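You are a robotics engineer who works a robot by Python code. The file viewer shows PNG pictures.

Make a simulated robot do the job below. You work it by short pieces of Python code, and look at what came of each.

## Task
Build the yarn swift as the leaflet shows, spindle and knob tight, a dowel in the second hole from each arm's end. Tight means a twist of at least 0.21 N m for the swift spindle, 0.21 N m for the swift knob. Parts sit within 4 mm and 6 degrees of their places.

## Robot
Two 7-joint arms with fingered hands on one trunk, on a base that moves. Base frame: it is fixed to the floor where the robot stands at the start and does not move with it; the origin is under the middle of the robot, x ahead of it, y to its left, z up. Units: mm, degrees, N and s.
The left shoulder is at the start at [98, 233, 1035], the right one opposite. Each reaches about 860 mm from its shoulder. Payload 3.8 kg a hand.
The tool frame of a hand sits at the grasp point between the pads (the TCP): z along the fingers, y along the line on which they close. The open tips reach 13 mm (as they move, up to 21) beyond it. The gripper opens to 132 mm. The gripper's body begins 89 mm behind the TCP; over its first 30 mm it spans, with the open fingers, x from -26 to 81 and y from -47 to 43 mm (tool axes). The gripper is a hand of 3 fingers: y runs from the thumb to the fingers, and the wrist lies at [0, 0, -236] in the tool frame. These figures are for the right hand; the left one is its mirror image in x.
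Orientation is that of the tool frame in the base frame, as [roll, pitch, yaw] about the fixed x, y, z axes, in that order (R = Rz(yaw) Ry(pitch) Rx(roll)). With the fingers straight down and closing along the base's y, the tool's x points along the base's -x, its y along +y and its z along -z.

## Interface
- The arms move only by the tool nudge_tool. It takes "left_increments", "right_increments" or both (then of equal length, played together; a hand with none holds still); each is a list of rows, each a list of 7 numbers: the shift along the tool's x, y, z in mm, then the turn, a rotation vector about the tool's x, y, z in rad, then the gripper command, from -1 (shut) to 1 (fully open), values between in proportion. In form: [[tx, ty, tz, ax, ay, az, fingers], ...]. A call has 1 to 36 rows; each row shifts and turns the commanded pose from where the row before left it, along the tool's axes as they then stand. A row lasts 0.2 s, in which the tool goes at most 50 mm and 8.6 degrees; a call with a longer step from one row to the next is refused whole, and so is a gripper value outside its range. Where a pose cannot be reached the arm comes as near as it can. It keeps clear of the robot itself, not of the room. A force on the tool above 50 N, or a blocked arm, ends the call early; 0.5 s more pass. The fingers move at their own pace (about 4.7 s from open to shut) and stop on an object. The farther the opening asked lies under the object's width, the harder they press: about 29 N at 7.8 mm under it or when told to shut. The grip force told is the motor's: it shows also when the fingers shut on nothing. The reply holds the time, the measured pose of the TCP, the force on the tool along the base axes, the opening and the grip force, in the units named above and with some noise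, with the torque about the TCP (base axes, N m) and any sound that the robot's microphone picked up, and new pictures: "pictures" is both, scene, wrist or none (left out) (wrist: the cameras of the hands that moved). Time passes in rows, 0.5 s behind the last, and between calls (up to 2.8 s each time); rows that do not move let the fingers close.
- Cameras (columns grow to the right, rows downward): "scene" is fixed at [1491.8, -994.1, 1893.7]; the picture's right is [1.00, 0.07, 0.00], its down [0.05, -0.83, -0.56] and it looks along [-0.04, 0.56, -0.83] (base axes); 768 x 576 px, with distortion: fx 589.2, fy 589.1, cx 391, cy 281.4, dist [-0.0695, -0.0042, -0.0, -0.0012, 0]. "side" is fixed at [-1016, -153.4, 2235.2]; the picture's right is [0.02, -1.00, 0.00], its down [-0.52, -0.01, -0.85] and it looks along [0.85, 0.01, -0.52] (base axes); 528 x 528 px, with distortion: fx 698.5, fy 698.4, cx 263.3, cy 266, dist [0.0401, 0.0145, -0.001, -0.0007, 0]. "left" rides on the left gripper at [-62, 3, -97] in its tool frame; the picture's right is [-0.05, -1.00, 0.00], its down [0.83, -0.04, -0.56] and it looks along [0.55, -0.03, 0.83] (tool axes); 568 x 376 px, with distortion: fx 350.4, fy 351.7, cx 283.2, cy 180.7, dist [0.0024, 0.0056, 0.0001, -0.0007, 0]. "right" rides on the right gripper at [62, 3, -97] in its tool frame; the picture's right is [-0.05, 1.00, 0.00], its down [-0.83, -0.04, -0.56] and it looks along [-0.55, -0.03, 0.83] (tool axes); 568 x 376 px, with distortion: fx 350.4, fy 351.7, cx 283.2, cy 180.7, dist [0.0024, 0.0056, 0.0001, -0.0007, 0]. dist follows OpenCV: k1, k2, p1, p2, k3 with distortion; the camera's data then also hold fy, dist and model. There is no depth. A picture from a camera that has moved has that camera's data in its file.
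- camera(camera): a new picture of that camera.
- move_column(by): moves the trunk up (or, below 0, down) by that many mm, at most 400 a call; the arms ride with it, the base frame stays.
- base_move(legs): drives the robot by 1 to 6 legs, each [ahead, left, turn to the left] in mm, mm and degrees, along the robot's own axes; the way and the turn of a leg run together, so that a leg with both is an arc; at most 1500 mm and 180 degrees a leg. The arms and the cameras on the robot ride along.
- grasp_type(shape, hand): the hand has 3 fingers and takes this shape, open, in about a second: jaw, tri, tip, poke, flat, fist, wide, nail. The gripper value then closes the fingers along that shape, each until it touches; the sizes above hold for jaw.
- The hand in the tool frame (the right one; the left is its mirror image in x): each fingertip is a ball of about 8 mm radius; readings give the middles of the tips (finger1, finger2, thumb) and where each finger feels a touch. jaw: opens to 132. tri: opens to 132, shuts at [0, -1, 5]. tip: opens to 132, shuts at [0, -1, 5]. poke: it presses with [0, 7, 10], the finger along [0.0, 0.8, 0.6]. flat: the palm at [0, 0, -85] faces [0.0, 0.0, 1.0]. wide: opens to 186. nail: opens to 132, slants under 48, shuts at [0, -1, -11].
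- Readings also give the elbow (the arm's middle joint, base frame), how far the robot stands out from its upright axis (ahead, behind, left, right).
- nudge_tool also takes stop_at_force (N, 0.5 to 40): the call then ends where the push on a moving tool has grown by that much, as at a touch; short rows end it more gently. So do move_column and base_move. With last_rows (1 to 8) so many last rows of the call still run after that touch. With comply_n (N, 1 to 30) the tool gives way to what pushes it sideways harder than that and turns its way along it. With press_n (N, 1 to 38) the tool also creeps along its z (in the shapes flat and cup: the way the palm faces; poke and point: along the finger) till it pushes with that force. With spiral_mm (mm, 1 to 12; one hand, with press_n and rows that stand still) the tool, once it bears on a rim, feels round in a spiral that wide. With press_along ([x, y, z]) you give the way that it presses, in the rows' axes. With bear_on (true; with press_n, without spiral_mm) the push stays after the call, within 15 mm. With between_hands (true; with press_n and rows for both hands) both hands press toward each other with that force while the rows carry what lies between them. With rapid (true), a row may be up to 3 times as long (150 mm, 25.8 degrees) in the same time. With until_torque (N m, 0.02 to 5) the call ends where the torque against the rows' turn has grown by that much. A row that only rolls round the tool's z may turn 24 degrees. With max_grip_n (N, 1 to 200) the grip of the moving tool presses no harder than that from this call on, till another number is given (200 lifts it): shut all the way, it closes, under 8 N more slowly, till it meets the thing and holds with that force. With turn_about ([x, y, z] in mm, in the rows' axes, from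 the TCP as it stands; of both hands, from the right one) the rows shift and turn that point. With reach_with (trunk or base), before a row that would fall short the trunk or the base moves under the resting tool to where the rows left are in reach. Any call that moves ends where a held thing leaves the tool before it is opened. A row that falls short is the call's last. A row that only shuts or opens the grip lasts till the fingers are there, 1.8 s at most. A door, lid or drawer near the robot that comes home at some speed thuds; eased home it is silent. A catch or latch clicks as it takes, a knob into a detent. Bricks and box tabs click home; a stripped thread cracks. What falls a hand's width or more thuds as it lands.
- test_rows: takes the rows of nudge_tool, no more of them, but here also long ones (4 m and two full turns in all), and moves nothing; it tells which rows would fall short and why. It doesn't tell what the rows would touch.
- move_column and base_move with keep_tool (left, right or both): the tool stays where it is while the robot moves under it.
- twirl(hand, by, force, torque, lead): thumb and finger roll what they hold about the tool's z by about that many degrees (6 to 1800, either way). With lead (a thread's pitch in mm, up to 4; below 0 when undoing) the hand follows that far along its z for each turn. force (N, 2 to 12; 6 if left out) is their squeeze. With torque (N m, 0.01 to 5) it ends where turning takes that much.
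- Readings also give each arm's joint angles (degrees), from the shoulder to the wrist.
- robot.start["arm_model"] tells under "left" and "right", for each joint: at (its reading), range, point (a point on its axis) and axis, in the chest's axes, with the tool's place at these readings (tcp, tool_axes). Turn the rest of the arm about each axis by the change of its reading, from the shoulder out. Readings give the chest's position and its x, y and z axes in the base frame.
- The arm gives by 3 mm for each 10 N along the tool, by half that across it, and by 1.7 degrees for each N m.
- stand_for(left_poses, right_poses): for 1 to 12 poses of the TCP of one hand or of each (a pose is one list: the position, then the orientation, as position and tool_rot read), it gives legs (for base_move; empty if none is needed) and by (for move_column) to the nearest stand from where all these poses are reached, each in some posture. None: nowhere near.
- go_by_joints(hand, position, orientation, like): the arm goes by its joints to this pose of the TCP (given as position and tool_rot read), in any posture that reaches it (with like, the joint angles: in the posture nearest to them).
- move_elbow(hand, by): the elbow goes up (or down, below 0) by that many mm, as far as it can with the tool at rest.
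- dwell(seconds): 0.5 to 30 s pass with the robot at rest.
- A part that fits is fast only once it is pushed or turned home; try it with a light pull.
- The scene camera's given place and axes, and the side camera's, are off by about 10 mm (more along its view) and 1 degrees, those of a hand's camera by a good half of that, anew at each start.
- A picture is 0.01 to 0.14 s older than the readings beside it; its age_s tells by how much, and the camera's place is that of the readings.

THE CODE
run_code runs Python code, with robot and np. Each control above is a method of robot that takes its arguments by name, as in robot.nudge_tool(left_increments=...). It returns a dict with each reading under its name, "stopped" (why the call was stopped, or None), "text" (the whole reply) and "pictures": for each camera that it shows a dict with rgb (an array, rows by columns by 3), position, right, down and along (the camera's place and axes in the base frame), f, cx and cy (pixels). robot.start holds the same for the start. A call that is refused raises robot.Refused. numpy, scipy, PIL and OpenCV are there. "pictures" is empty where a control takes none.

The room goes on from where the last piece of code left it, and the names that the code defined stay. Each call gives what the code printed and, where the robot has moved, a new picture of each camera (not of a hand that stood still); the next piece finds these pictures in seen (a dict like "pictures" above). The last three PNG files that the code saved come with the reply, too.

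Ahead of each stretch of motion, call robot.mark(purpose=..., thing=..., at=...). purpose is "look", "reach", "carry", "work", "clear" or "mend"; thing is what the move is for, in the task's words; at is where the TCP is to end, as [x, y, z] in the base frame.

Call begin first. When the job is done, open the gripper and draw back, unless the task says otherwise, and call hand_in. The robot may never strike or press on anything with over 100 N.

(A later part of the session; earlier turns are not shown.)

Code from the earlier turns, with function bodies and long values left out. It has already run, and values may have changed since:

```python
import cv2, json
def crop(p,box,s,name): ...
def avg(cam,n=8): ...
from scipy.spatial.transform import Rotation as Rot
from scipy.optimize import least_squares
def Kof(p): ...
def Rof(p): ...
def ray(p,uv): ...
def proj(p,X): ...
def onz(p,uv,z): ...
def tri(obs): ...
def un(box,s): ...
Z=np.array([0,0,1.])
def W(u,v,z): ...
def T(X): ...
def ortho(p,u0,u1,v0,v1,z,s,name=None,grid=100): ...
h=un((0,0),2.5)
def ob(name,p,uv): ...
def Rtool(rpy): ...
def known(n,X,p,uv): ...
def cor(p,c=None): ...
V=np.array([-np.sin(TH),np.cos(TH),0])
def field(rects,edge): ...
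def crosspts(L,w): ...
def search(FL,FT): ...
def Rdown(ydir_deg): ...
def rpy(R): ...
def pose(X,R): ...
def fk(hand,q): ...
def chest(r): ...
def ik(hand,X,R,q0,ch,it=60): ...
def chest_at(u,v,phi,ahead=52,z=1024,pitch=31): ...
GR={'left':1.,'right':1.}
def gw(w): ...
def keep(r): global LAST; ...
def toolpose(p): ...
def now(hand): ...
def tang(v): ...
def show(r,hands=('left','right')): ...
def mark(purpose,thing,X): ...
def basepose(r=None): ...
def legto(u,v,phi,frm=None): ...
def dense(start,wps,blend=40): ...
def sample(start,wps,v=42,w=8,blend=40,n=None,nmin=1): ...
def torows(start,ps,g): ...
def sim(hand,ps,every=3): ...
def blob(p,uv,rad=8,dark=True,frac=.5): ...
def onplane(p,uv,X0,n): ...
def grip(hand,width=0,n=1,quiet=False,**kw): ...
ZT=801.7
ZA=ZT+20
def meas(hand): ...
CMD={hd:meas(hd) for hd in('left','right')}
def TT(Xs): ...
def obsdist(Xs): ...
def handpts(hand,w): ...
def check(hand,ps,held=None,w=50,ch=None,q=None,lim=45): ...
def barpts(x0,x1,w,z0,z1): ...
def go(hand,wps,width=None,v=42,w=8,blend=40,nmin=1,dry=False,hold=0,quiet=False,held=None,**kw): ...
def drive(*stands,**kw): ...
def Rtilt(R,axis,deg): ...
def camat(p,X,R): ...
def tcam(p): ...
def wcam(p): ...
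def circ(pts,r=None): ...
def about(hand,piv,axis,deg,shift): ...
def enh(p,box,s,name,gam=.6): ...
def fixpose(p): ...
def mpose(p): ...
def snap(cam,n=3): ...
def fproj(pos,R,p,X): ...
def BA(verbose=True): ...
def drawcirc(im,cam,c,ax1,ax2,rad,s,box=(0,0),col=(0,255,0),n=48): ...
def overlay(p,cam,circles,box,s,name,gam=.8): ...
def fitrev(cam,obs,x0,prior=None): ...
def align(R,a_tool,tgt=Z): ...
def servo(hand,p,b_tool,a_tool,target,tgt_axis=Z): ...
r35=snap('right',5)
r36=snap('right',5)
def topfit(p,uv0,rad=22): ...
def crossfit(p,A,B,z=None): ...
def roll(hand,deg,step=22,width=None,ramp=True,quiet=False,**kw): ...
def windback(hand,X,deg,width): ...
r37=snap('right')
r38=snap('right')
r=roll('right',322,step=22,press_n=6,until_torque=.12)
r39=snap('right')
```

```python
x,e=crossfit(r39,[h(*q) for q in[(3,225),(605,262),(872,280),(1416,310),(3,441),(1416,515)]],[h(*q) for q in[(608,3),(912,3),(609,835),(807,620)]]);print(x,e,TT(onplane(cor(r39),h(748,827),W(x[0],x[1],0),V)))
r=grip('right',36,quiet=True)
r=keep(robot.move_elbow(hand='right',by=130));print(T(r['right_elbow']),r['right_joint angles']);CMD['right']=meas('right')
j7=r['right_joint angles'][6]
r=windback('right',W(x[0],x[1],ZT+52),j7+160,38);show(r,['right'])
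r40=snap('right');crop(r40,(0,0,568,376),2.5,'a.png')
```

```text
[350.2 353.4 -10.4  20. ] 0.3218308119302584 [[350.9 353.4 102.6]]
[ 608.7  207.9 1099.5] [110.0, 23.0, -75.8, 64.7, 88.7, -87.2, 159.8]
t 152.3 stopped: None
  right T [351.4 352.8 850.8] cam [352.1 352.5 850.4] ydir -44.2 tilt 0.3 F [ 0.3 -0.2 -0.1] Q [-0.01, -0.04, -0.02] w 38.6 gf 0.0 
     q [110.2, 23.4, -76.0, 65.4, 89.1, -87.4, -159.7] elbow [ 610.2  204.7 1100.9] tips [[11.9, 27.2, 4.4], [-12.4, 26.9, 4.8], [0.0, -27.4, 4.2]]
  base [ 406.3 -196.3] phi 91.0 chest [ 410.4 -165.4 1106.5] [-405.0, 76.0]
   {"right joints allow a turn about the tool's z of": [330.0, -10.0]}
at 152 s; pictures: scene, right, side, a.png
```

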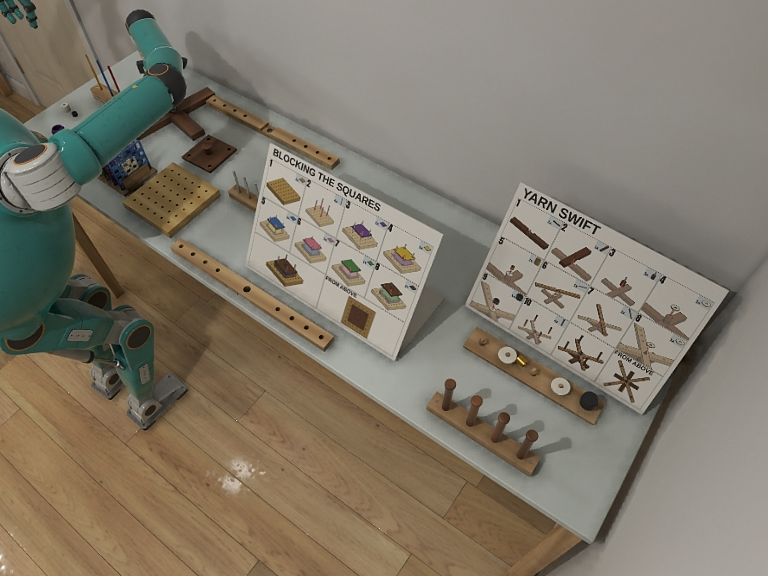

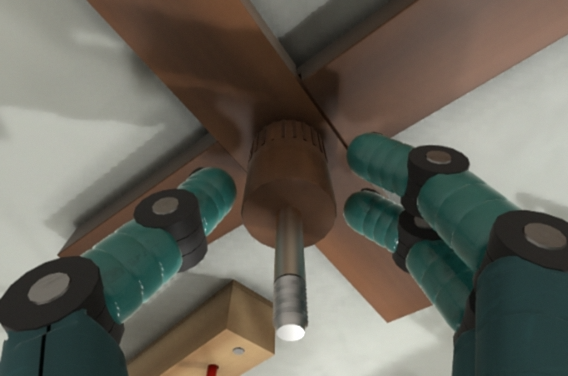

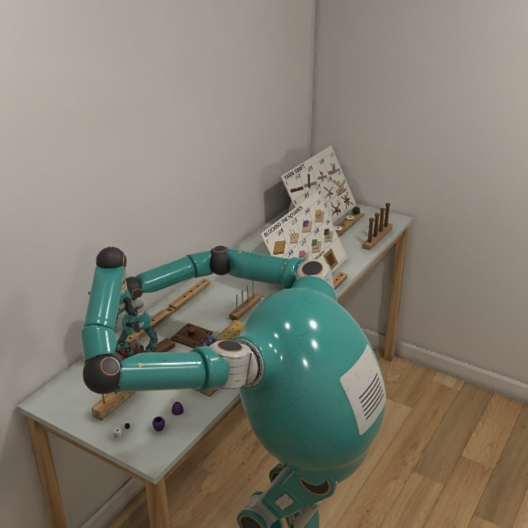

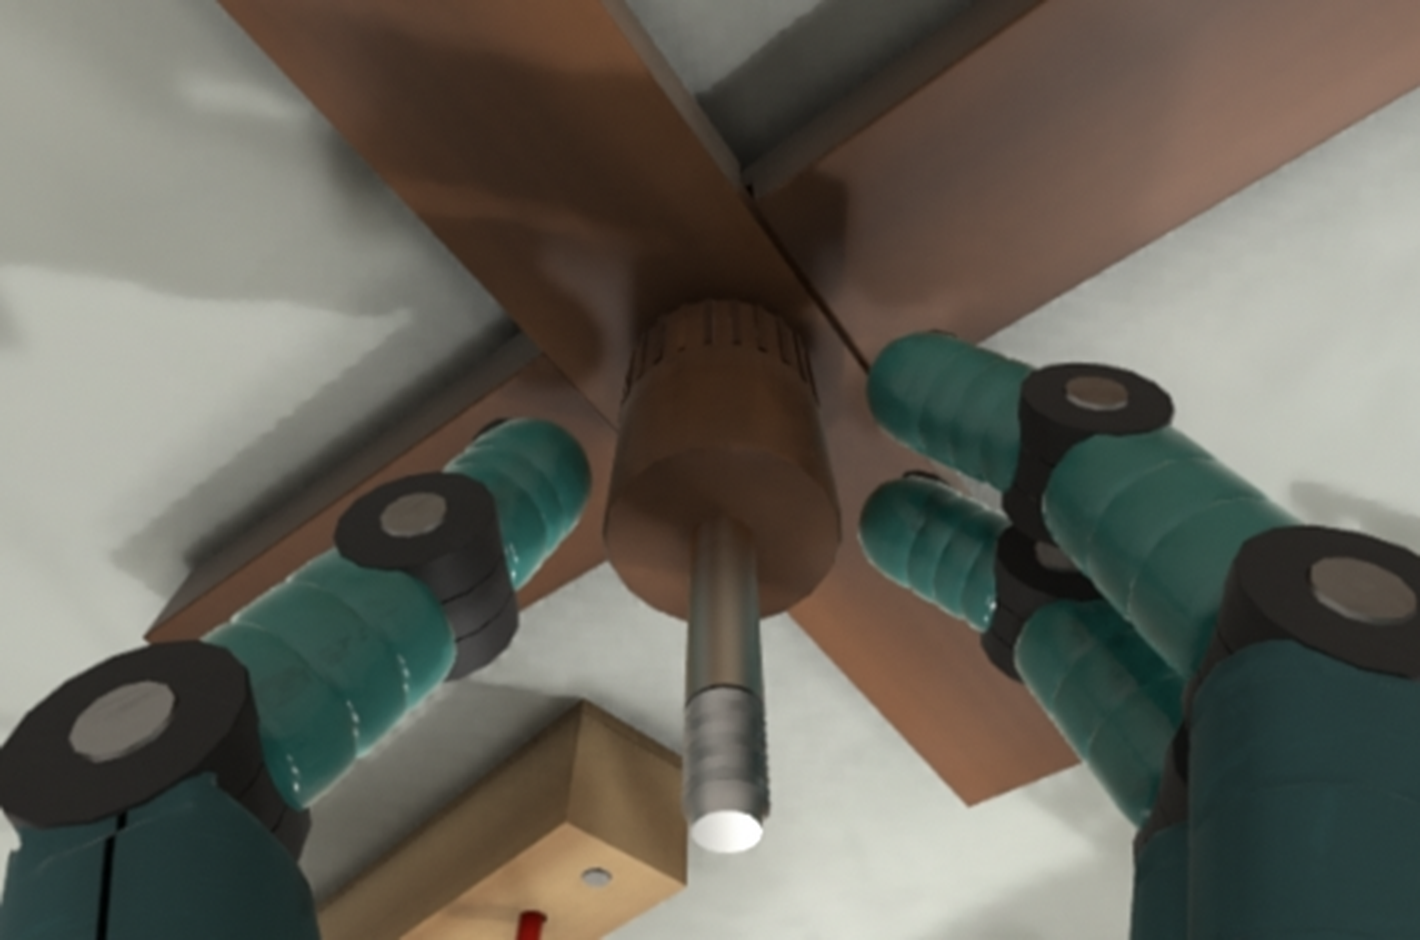

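```python
def rows(hand,R_,quiet=False,**kw):
    "rows in mm/deg/width"
    out=[];X,R=CMD[hand]
    for a in R_:
        out.append([float(v) for v in list(a[:3])+list(np.radians(a[3:6]))+[gw(a[6])]]);X=X+R@np.array(a[:3],float);R=R@Rot.from_rotvec(np.radians(a[3:6])).as_matrix()
    r=keep(robot.nudge_tool(**{hand+'_increments':out},**kw));GR[hand]=out[-1][6]
    CMD[hand]=meas(hand) if (r['stopped'] or 'press_n' in kw or 'comply_n' in kw) else (X,R)
    if not quiet: show(r,[hand])
    return r
def rollrows(deg,w,step=22):
    n=int(np.ceil(abs(deg)/step));d=np.r_[.5,np.ones(n-1),.5];return [[0,0,0,0,0,a,w] for a in d/d.sum()*deg]
CMD['right']=meas('right')
r=rows('right',[[0,-1.2,-1,0,0,0,32],[0,0,0,0,0,0,0],[0,0,2.3,0,0,0,0]])
r=rows('right',rollrows(315,0),until_torque=.12);r41=snap('right')
if not r['stopped'] and r['right_elbow'][2]>1040:
    r=rows('right',[[0,0,-1.2,0,0,0,0],[0,0,0,0,0,0,37]]+rollrows(-315,37,23.5),quiet=True);r42=snap('right')
    r=rows('right',[[0,0,0,0,0,0,0],[0,0,2.3,0,0,0,0]],quiet=True)
    r=rows('right',rollrows(315,0),until_torque=.12);r43=snap('right')
    crop(r42,(0,0,568,376),2.5,'b.png');crop(r43,(0,0,568,376),2.5,'c.png')
crop(r41,(0,0,568,376),2.5,'a.png')
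```

```text
t 154.0 stopped: None
  right T [349.8 353.7 851.1] cam [351.3 353.7 851.4] ydir -44.4 tilt 0.2 F [ 0.2 -0.3  2.6] Q [-0.03, -0.02, 0.01] w 22.3 gf 20.4 
     q [110.2, 23.2, -76.0, 65.0, 89.0, -87.3, -159.7] elbow [ 611.1  207.3 1104.3] tips [[12.6, 17.0, 5.6], [-11.6, 17.4, 6.0], [-0.4, -19.9, 3.4]]
  base [ 406.3 -196.3] phi 91.0 chest [ 410.4 -165.6 1106.6] [-405.0, 76.0]
   {'right_touch': [[9.6, 12.6, 5.1], [-9.7, 11.6, 4.9], [0.4, -14.8, 2.8]], "right joints allow a turn about the tool's z of": [330.0, -10.0]}
t 157.6 stopped: None
  right T [349.2 353.  849.1] cam [351.  351.3 851. ] ydir 0.5 tilt 0.2 F [-2.2 -0.6  3.5] Q [-0.03, -0.05, 0.03] w 22.1 gf 29.7 
     q [109.5, 23.1, -75.4, 65.4, 88.1, -87.4, 155.7] elbow [ 610.1  208.2 1094. ] tips [[12.1, 16.4, 4.5], [-11.9, 16.8, 5.6], [-0.4, -19.9, 3.4]]
  base [ 406.3 -196.3] phi 91.0 chest [ 409.4 -165.3 1105.4] [-405.0, 76.0]
   {'right_touch': [[8.7, 11.6, 5.5], [-8.9, 12.0, 5.2], [-0.8, -13.5, 3.4]], "right joints allow a turn about the tool's z of": [10.0, -320.0]}
t 167.7 stopped: None
  right T [349.8 353.4 847.6] cam [350.1 354.  849.1] ydir 0.5 tilt 0.2 F [-1.2  0.3 -0.5] Q [0.01, -0.03, 0.03] w 24.3 gf 28.5 
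     q [109.6, 23.0, -76.0, 65.1, 88.4, -87.1, 155.5] elbow [ 608.3  205.3 1102.1] tips [[10.8, 16.1, 5.2], [-11.5, 14.8, 3.9], [-0.4, -20.7, 3.2]]
  base [ 406.3 -196.3] phi 91.0 chest [ 410.2 -166.7 1107.3] [-405.0, 76.0]
   {'right_touch': [[8.6, 12.2, 3.8], [-7.6, 11.0, 3.9], [-0.8, -15.0, 3.9]], "right joints allow a turn about the tool's z of": [10.0, -320.0]}
at 168 s; pictures: scene, right, side, b.png, c.png, a.png
```

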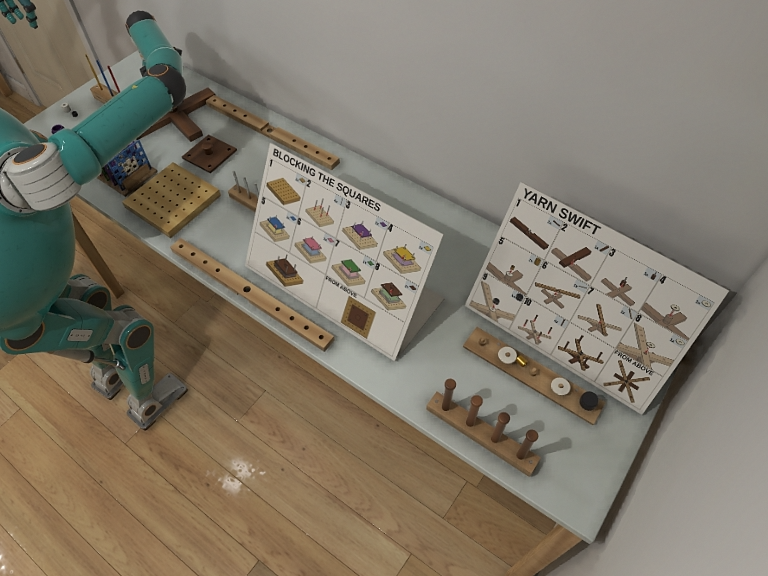

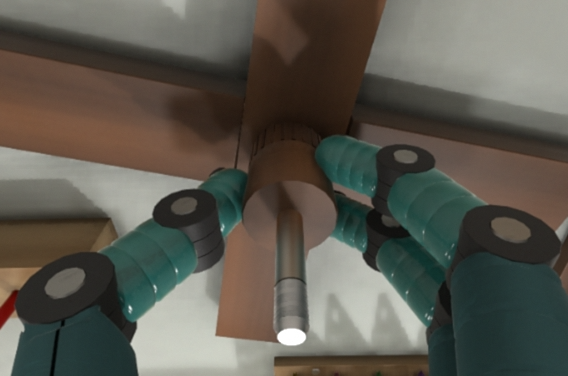

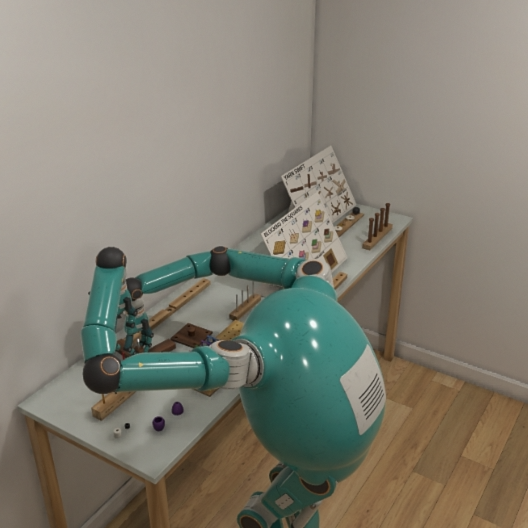

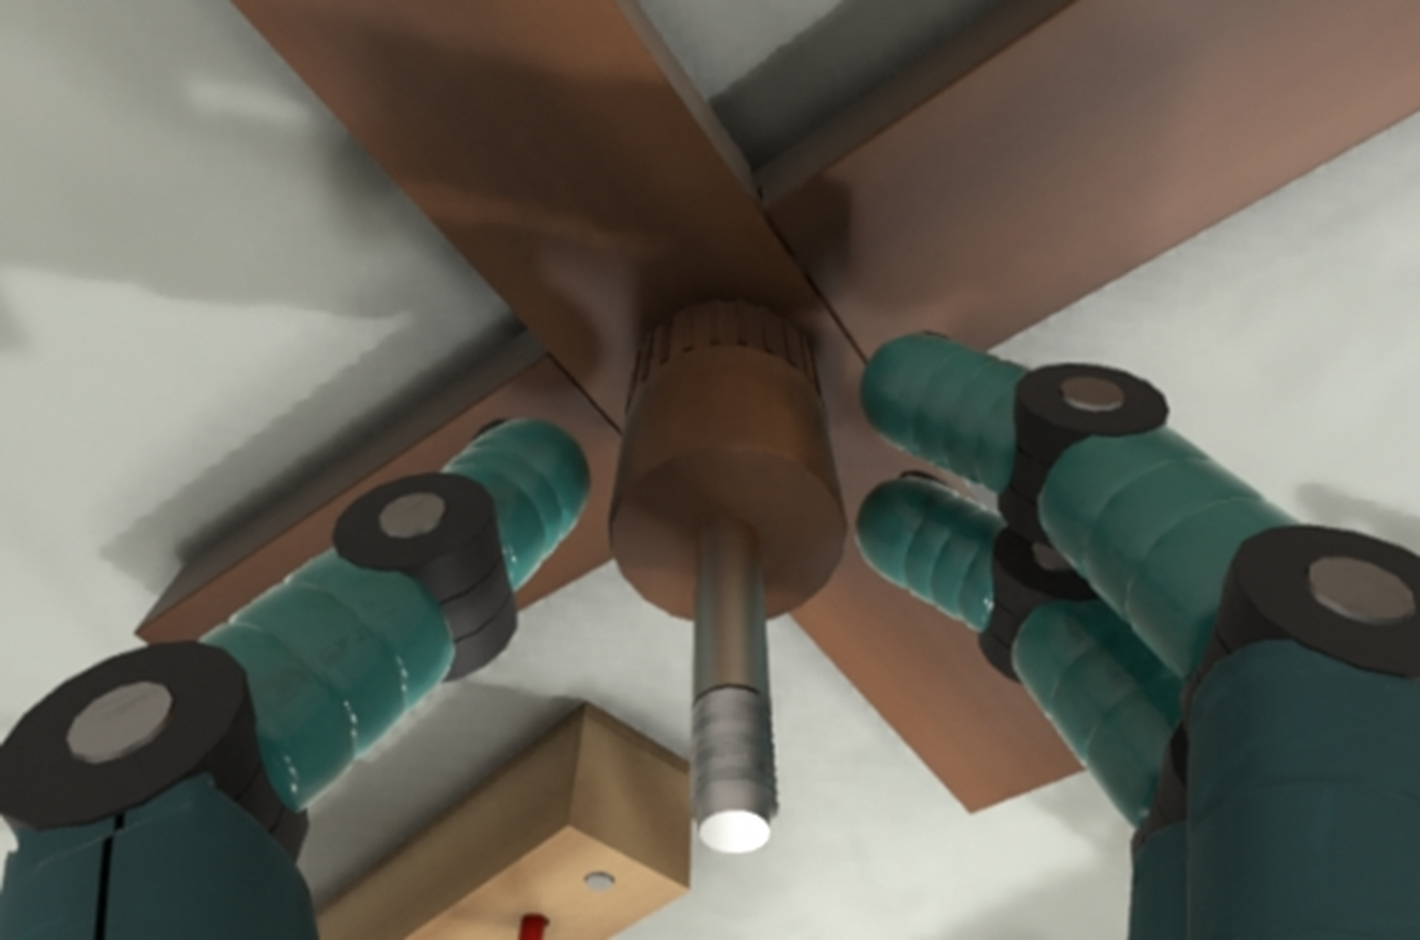

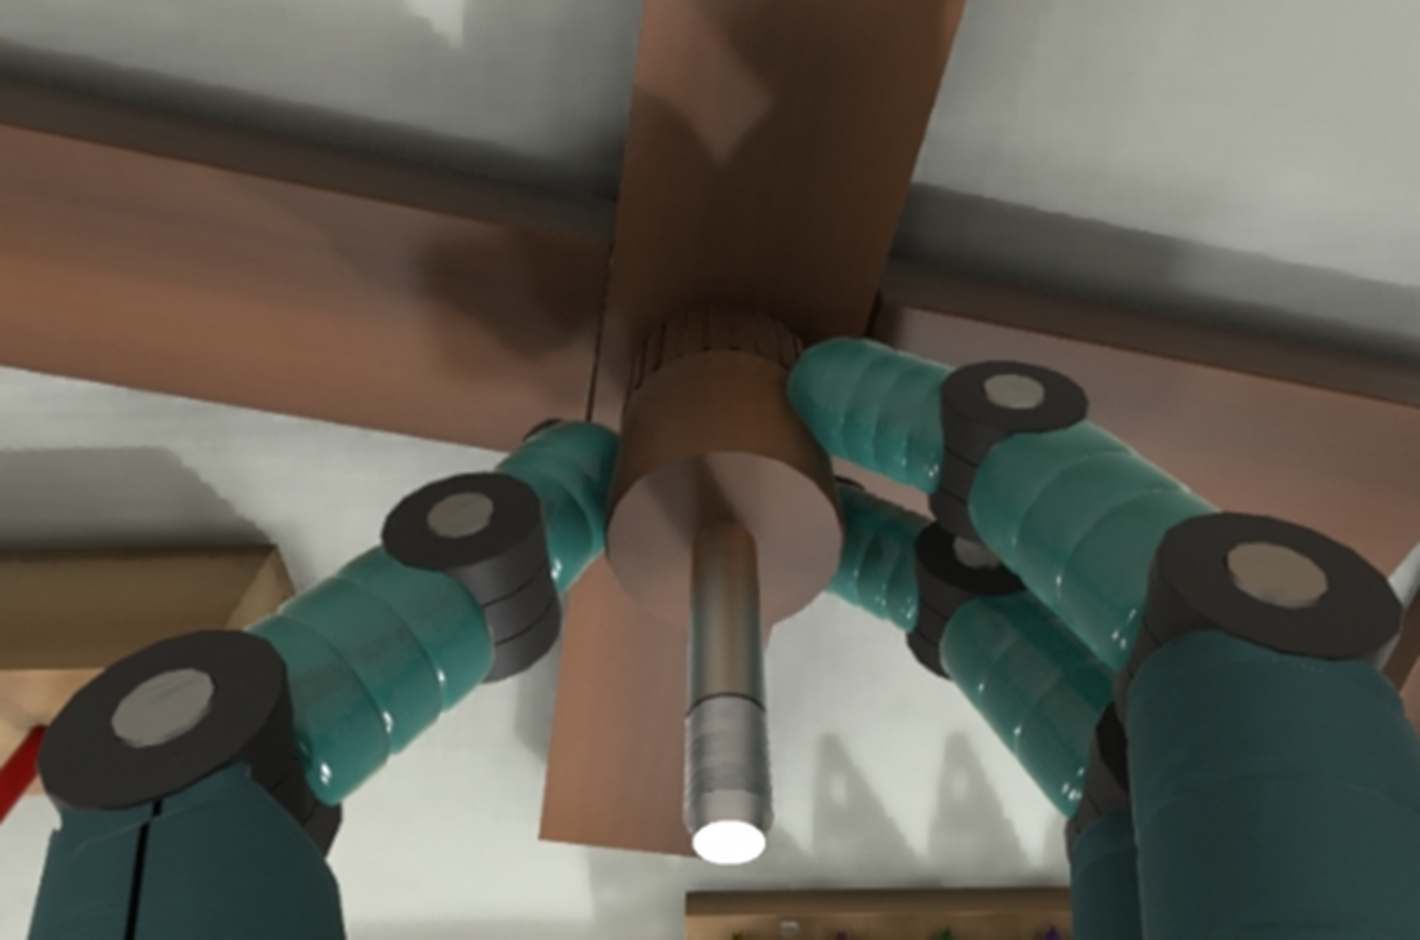

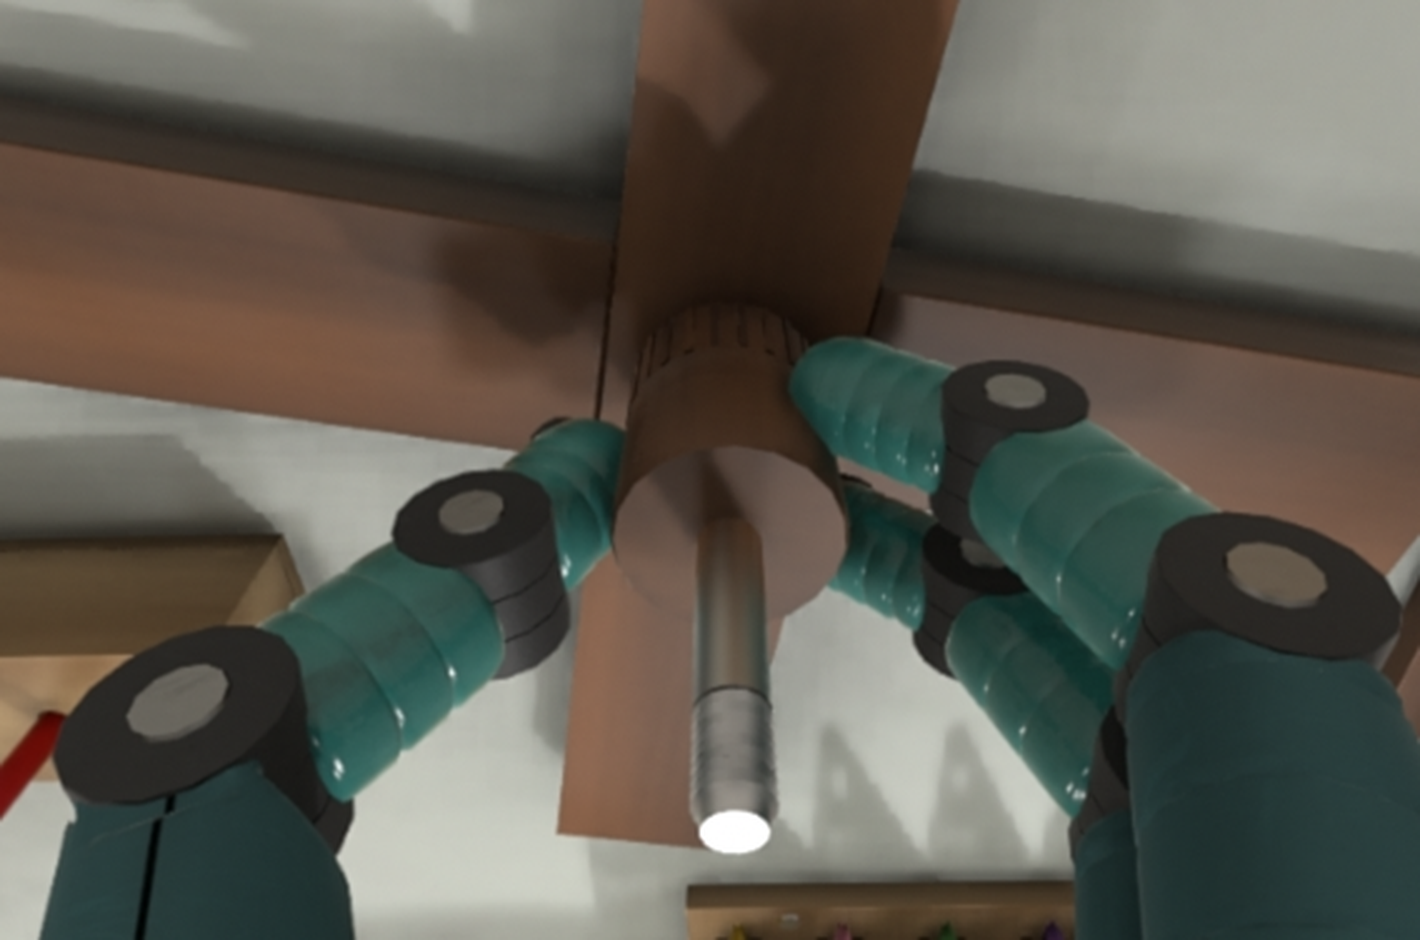

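```python
x,e=crossfit(r43,[h(*q) for q in[(3,124),(608,242),(882,295),(1416,405),(3,366),(500,451)]],[h(*q) for q in[(642,3),(965,3),(540,838),(772,630)]]);print(x,e,TT(onplane(cor(r43),h(729,842),W(x[0],x[1],0),V)))
r=rows('right',[[0,0,0,0,0,0,37],[0,0,-2,0,0,-5,37]]+rollrows(-310,37,23.5),quiet=True);r44=snap('right')
r=rows('right',[[0,0,0,0,0,0,0],[0,0,2.5,0,0,0,0],[0,0,2.5,0,0,0,0]])
r=rows('right',rollrows(315,0,16),until_torque=.14);r45=snap('right')
crop(r45,(0,0,568,376),2.5,'a.png')
```

```text
[349.7 353.5 -13.   19.9] 1.5940213481468817 [[349.4 353.5 100.9]]
t 174.1 stopped: None
  right T [349.9 353.2 848.4] cam [350.  352.6 849.6] ydir -44.4 tilt 0.1 F [0.4 2.4 8. ] Q [-0.03, -0.02, 0.06] w 21.4 gf 29.1 
     q [110.3, 23.2, -76.9, 65.0, 89.6, -86.4, -159.7] elbow [ 607.5  207.3 1103.5] tips [[12.0, 16.1, 4.5], [-11.7, 15.7, 5.1], [0.1, -20.7, 3.2]]
  base [ 406.3 -196.3] phi 91.0 chest [ 410.  -166.1 1107.2] [-405.0, 76.0]
   {'right_touch': [[9.2, 12.4, 5.6], [-9.5, 12.2, 5.5], [0.7, -14.6, 3.5]], "right joints allow a turn about the tool's z of": [330.0, -10.0]}
t 177.0 stopped: stopped in row 13 (right hand): the torque grew by the amount asked; the commanded pose is now the measured one
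  right T [351.2 353.4 847.5] cam [351.5 353.8 849.9] ydir 156.3 tilt 0.4 F [-0.5  0.3 -0.6] Q [-0.03, 0.05, 0.06] w 22.0 gf 28.7 
     q [109.5, 23.5, -75.3, 65.7, 88.2, -87.1, -0.2] elbow [ 610.   204.8 1098.9] tips [[11.7, 16.7, 4.7], [-11.7, 15.7, 5.1], [0.1, -20.7, 3.2]]
  base [ 406.2 -196.2] phi 91.0 chest [ 409.2 -165.5 1105.5] [-405.0, 77.0]
   {'right_touch': [[9.2, 12.5, 4.7], [-8.3, 12.6, 5.5], [0.9, -14.2, 3.2]], "right joints allow a turn about the tool's z of": [170.0, -170.0], 'stopped in row 13 (right hand)': 'the torque grew by the amount asked; the commanded pose is now the measured one'}
at 177 s; pictures: scene, right, side, a.png
```

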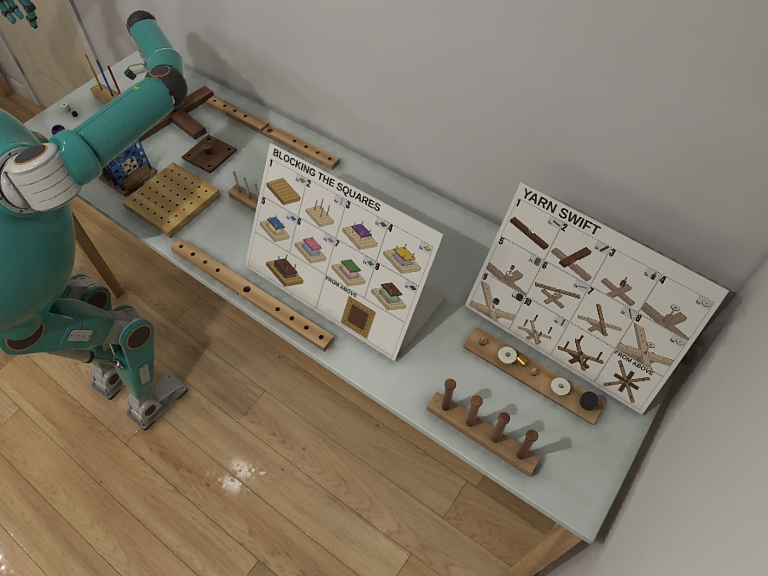

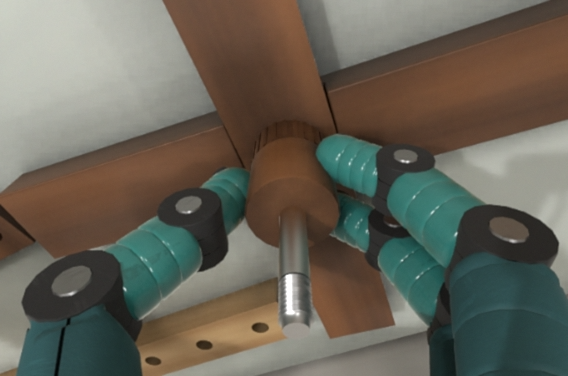

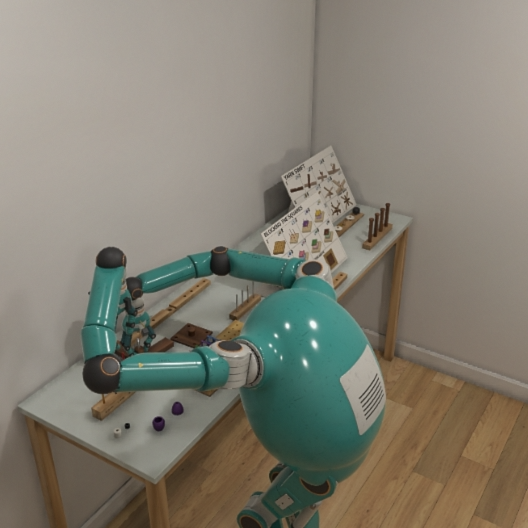

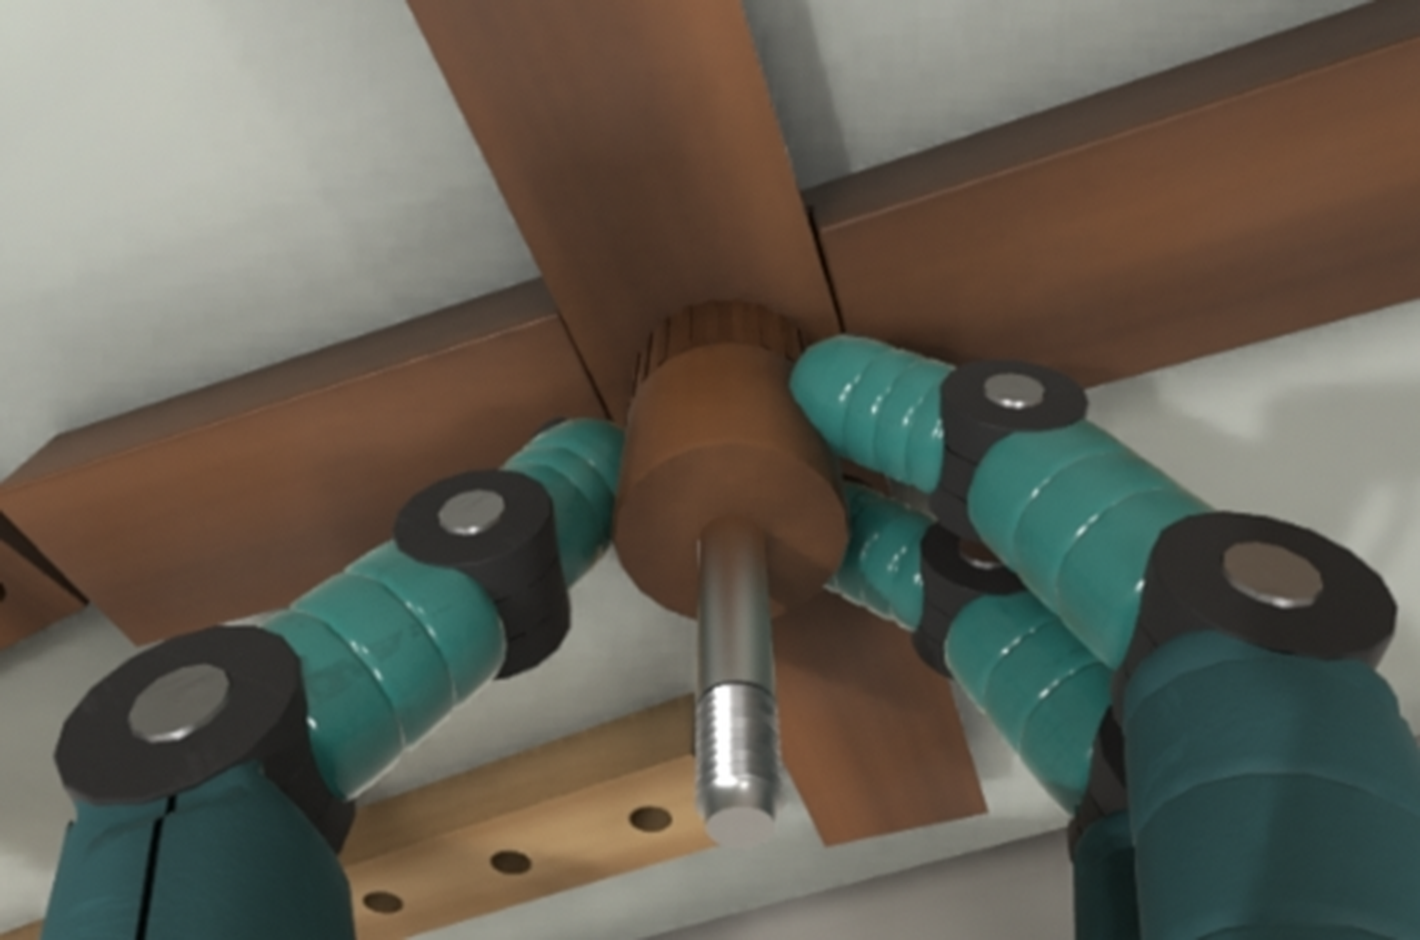

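```python
x,e=crossfit(r45,[h(*q) for q in[(3,490),(555,317),(823,231),(1416,40),(137,645),(1416,300)]],[h(*q) for q in[(408,3),(742,3),(825,846),(987,812)]]);print(x,e,TT(onplane(cor(r45),h(741,825),W(x[0],x[1],0),toolpose(r45)[1][:,0])))
r=rows('right',[[0,0,2,0,0,0,0],[0,0,2,0,0,0,0]]+[[0,0,0,0,0,2.5,0]]*20,until_torque=.29,press_n=12);r46=snap('right')
crop(r46,(0,0,568,376),2.5,'a.png')
```

```text
[350.4 353.9  -7.2  19.9] 1.851357525869922 [[351.4 354.6  99.2]]
t 178.5 stopped: stopped in row 5 (right hand): the torque grew by the amount asked; the commanded pose is now the measured one
  right T [350.7 353.6 847.2] cam [350.5 354.4 848.3] ydir 152.2 tilt 0.6 F [ 0.4 -0.1  1.6] Q [0.01, -0.07, 0.08] w 22.1 gf 29.2 
     q [109.3, 23.4, -74.8, 65.6, 87.8, -87.3, 3.8] elbow [ 610.4  205.3 1097.5] tips [[11.7, 15.9, 4.6], [-12.6, 16.4, 3.6], [0.1, -20.7, 3.2]]
  base [ 406.3 -196.3] phi 91.0 chest [ 409.2 -165.8 1105.4] [-405.0, 77.0]
   {'right_touch': [[9.6, 13.0, 4.9], [-7.6, 12.2, 5.1], [0.8, -14.2, 3.3]], "right joints allow a turn about the tool's z of": [170.0, -170.0], 'stopped in row 5 (right hand)': 'the torque grew by the amount asked; the commanded pose is now the measured one'}
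at 178 s; pictures: scene, right, side, a.png
```

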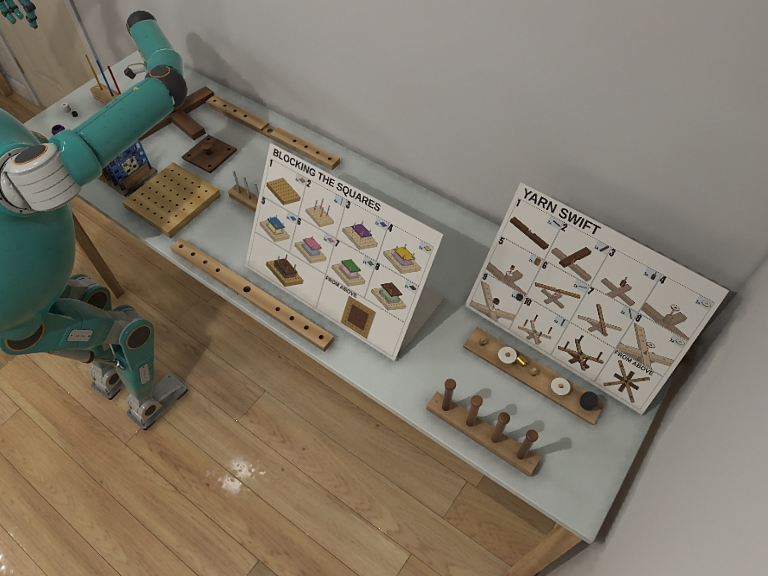

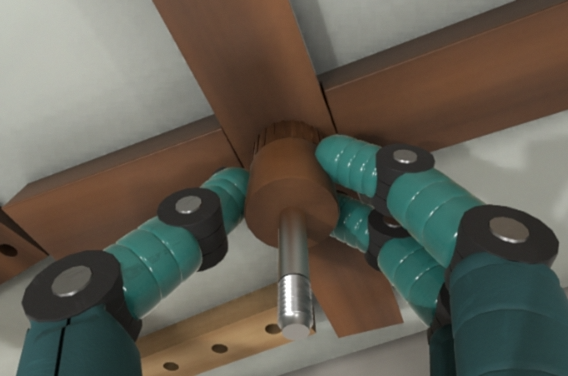

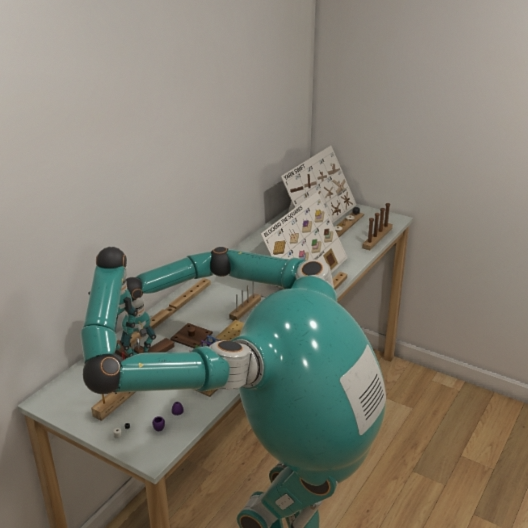

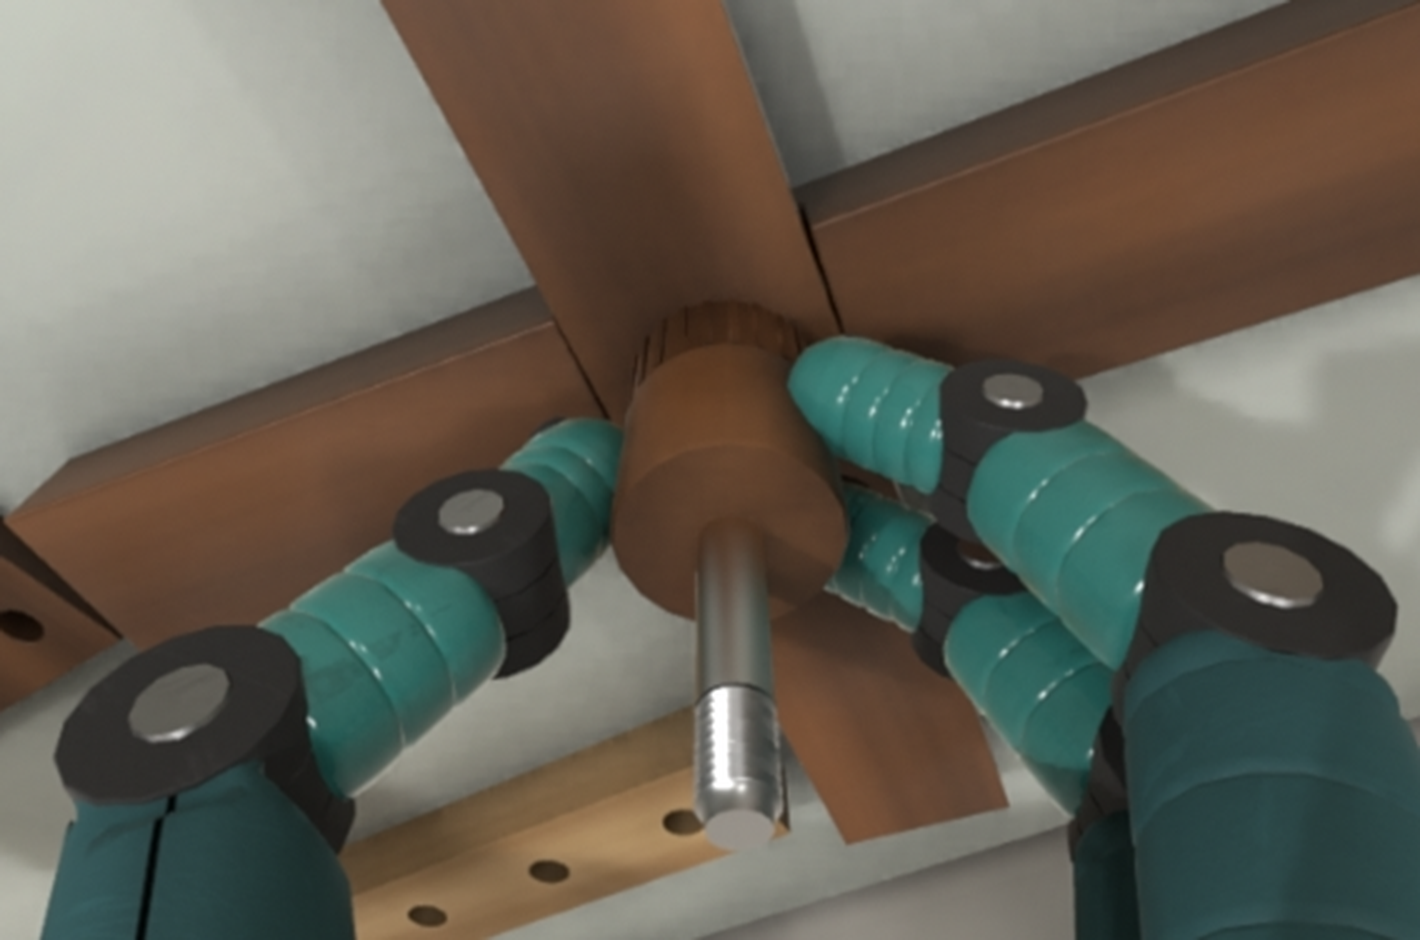

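```python
x,e=crossfit(r46,[h(*q) for q in[(5,518),(552,321),(814,226),(1416,8),(1085,378),(1416,275)]],[h(*q) for q in[(382,3),(724,3),(848,843),(1009,805)]]);print(x,e)
r=rows('right',[[0,0,2,0,0,0,0],[0,0,1.5,0,0,0,0],[0,0,0,0,0,0,0]]+[[0,0,0,0,0,1.2,0]]*3+[[0,0,0,0,0,0,0]]*2,until_torque=.42,press_n=12);r47=snap('right')
crop(r47,(0,0,568,376),2.5,'a.png')
```

```text
[349.6 354.3  -8.8  20.3] 1.9814045959738635
t 181.1 stopped: None
  right T [350.4 354.2 847.5] cam [350.  354.5 848.5] ydir 149.1 tilt 0.7 F [ 1.7  1.2 12.2] Q [-0.05, -0.05, 0.44] w 21.7 gf 28.8 
     q [109.0, 23.4, -74.6, 65.6, 87.4, -87.3, 7.0] elbow [ 611.3  206.1 1097. ] tips [[11.7, 15.9, 4.6], [-12.6, 16.4, 3.6], [0.1, -20.7, 3.2]]
  base [ 406.3 -196.3] phi 91.0 chest [ 409.2 -167.  1105.9] [-405.0, 77.0]
   {'left_mean force': [-0.13, 0.17, 0.29], 'right_mean force': [1.8, -1.05, 12.0], 'right_touch': [[10.1, 13.1, 5.1], [-7.9, 12.1, 4.0], [0.4, -13.9, 3.6]], "right joints allow a turn about the tool's z of": [160.0, -180.0]}
at 181 s; pictures: scene, right, side, a.png
```

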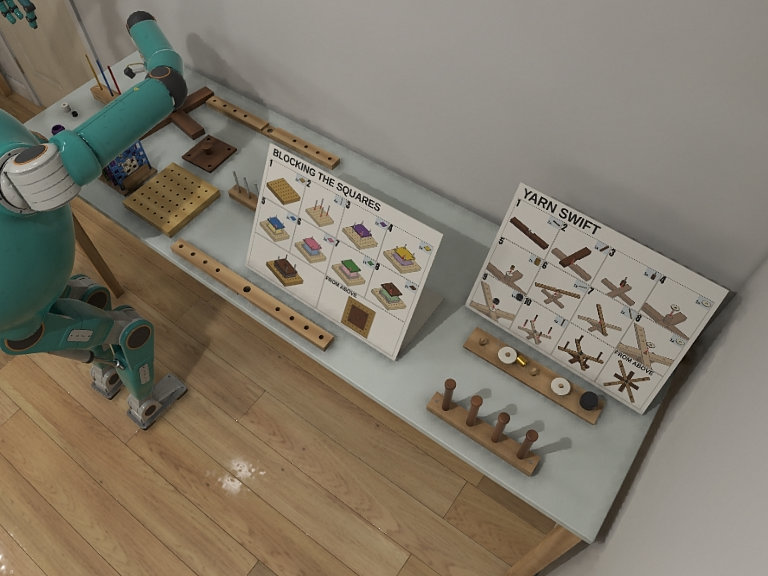

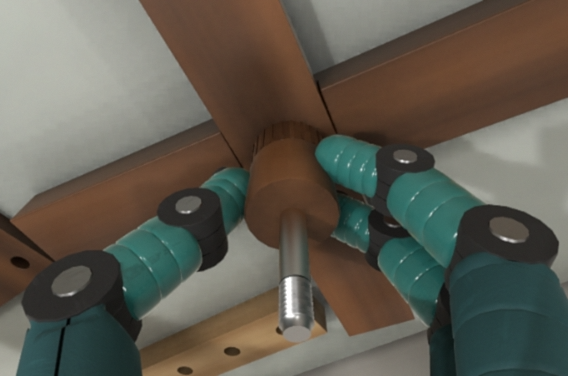

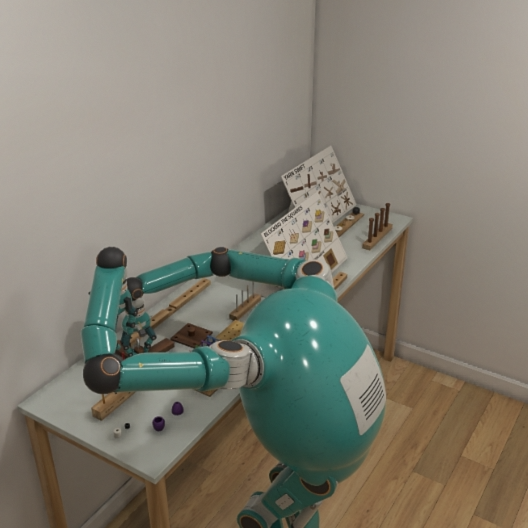

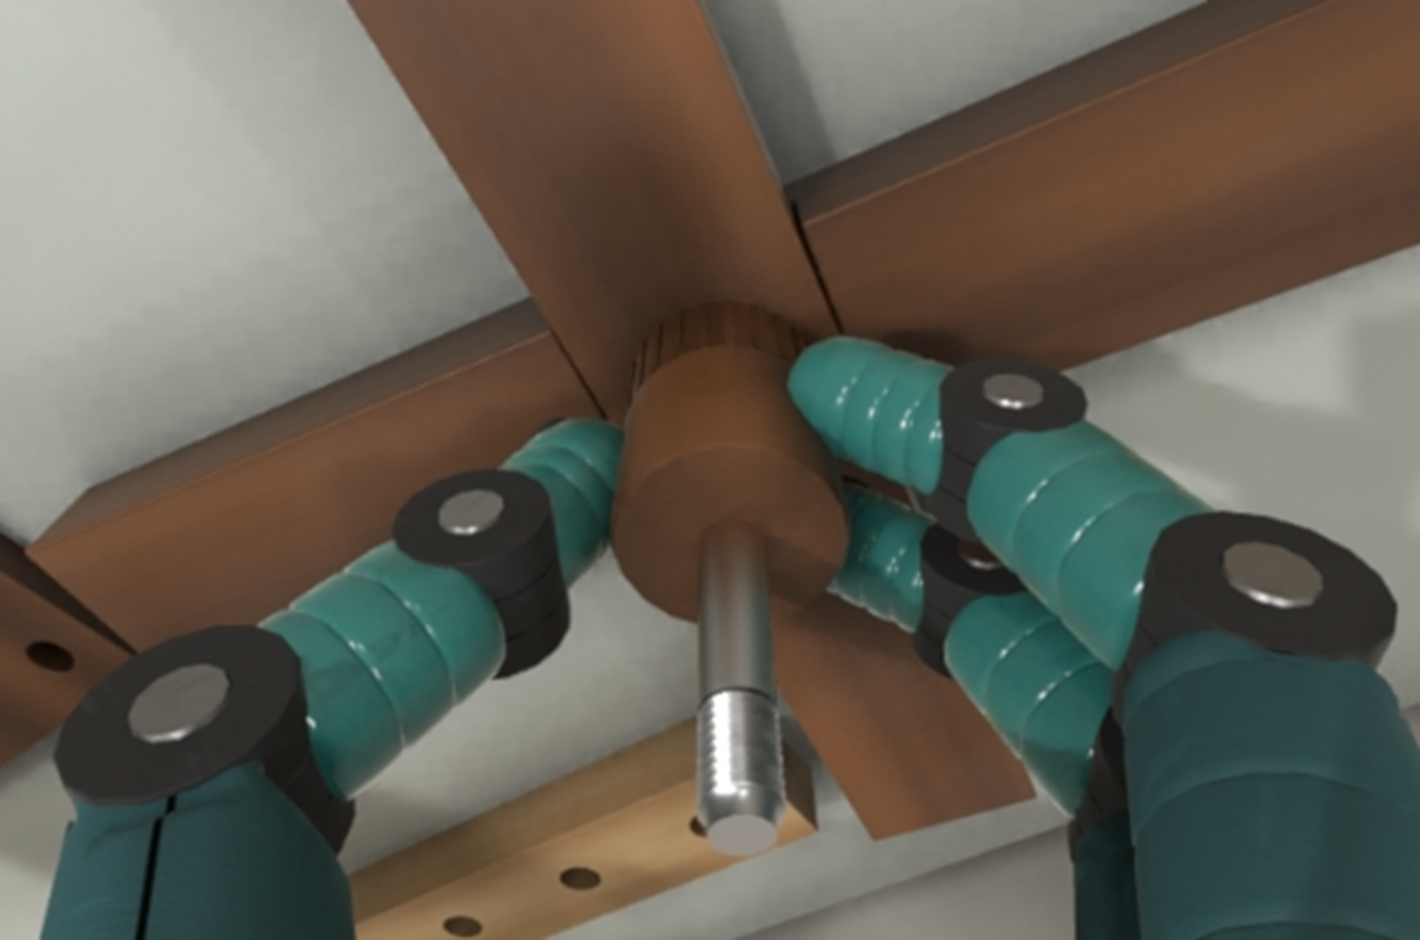

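```python
x,e=crossfit(r47,[h(*q) for q in[(26,551),(549,330),(804,225),(1335,3),(1068,370),(1416,245)]],[h(*q) for q in[(350,3),(700,3),(875,840),(1037,796)]]);print(x,e)
mark('mend','foot cross',W(347,350.5,ZT+47))
X,R=CMD['right'];Rn=Rtilt(R,Z,-x[2]+1.5);dX=W(347,350.5,0)-W(x[0],x[1],0)
r=go('right',[(X+7*Z,Rtilt(R,Z,1),0),(X+7*Z+dX,Rn)],v=4,w=4)
r48=snap('right');crop(r48,(0,0,568,376),2.5,'a.png')
```

```text
[349.5 355.1  -8.8  20.3] 1.8877390784178054
t 182.7 stopped: None
  right T [347.4 349.3 849.2] cam [348.  350.1 848.8] ydir 158.7 tilt 0.6 F [ 1.  -0.2  0.9] Q [0.03, -0.03, -0.04] w 21.4 gf 28.7 
     q [109.0, 23.3, -74.2, 66.4, 87.3, -87.7, -1.8] elbow [ 607.   205.9 1096.6] tips [[11.7, 17.7, 4.9], [-12.3, 16.5, 4.9], [0.3, -20.4, 4.0]]
  base [ 406.3 -196.3] phi 91.0 chest [ 409.3 -165.4 1105.9] [-405.0, 77.0]
   {'right_touch': [[9.3, 14.1, 4.9], [-7.8, 12.4, 5.9], [0.8, -14.9, 4.4]], "right joints allow a turn about the tool's z of": [170.0, -170.0]}
   target [347.7 349.7 855. ] meas [347.7 349.7 849. ]
at 183 s; pictures: scene, right, side, a.png
```

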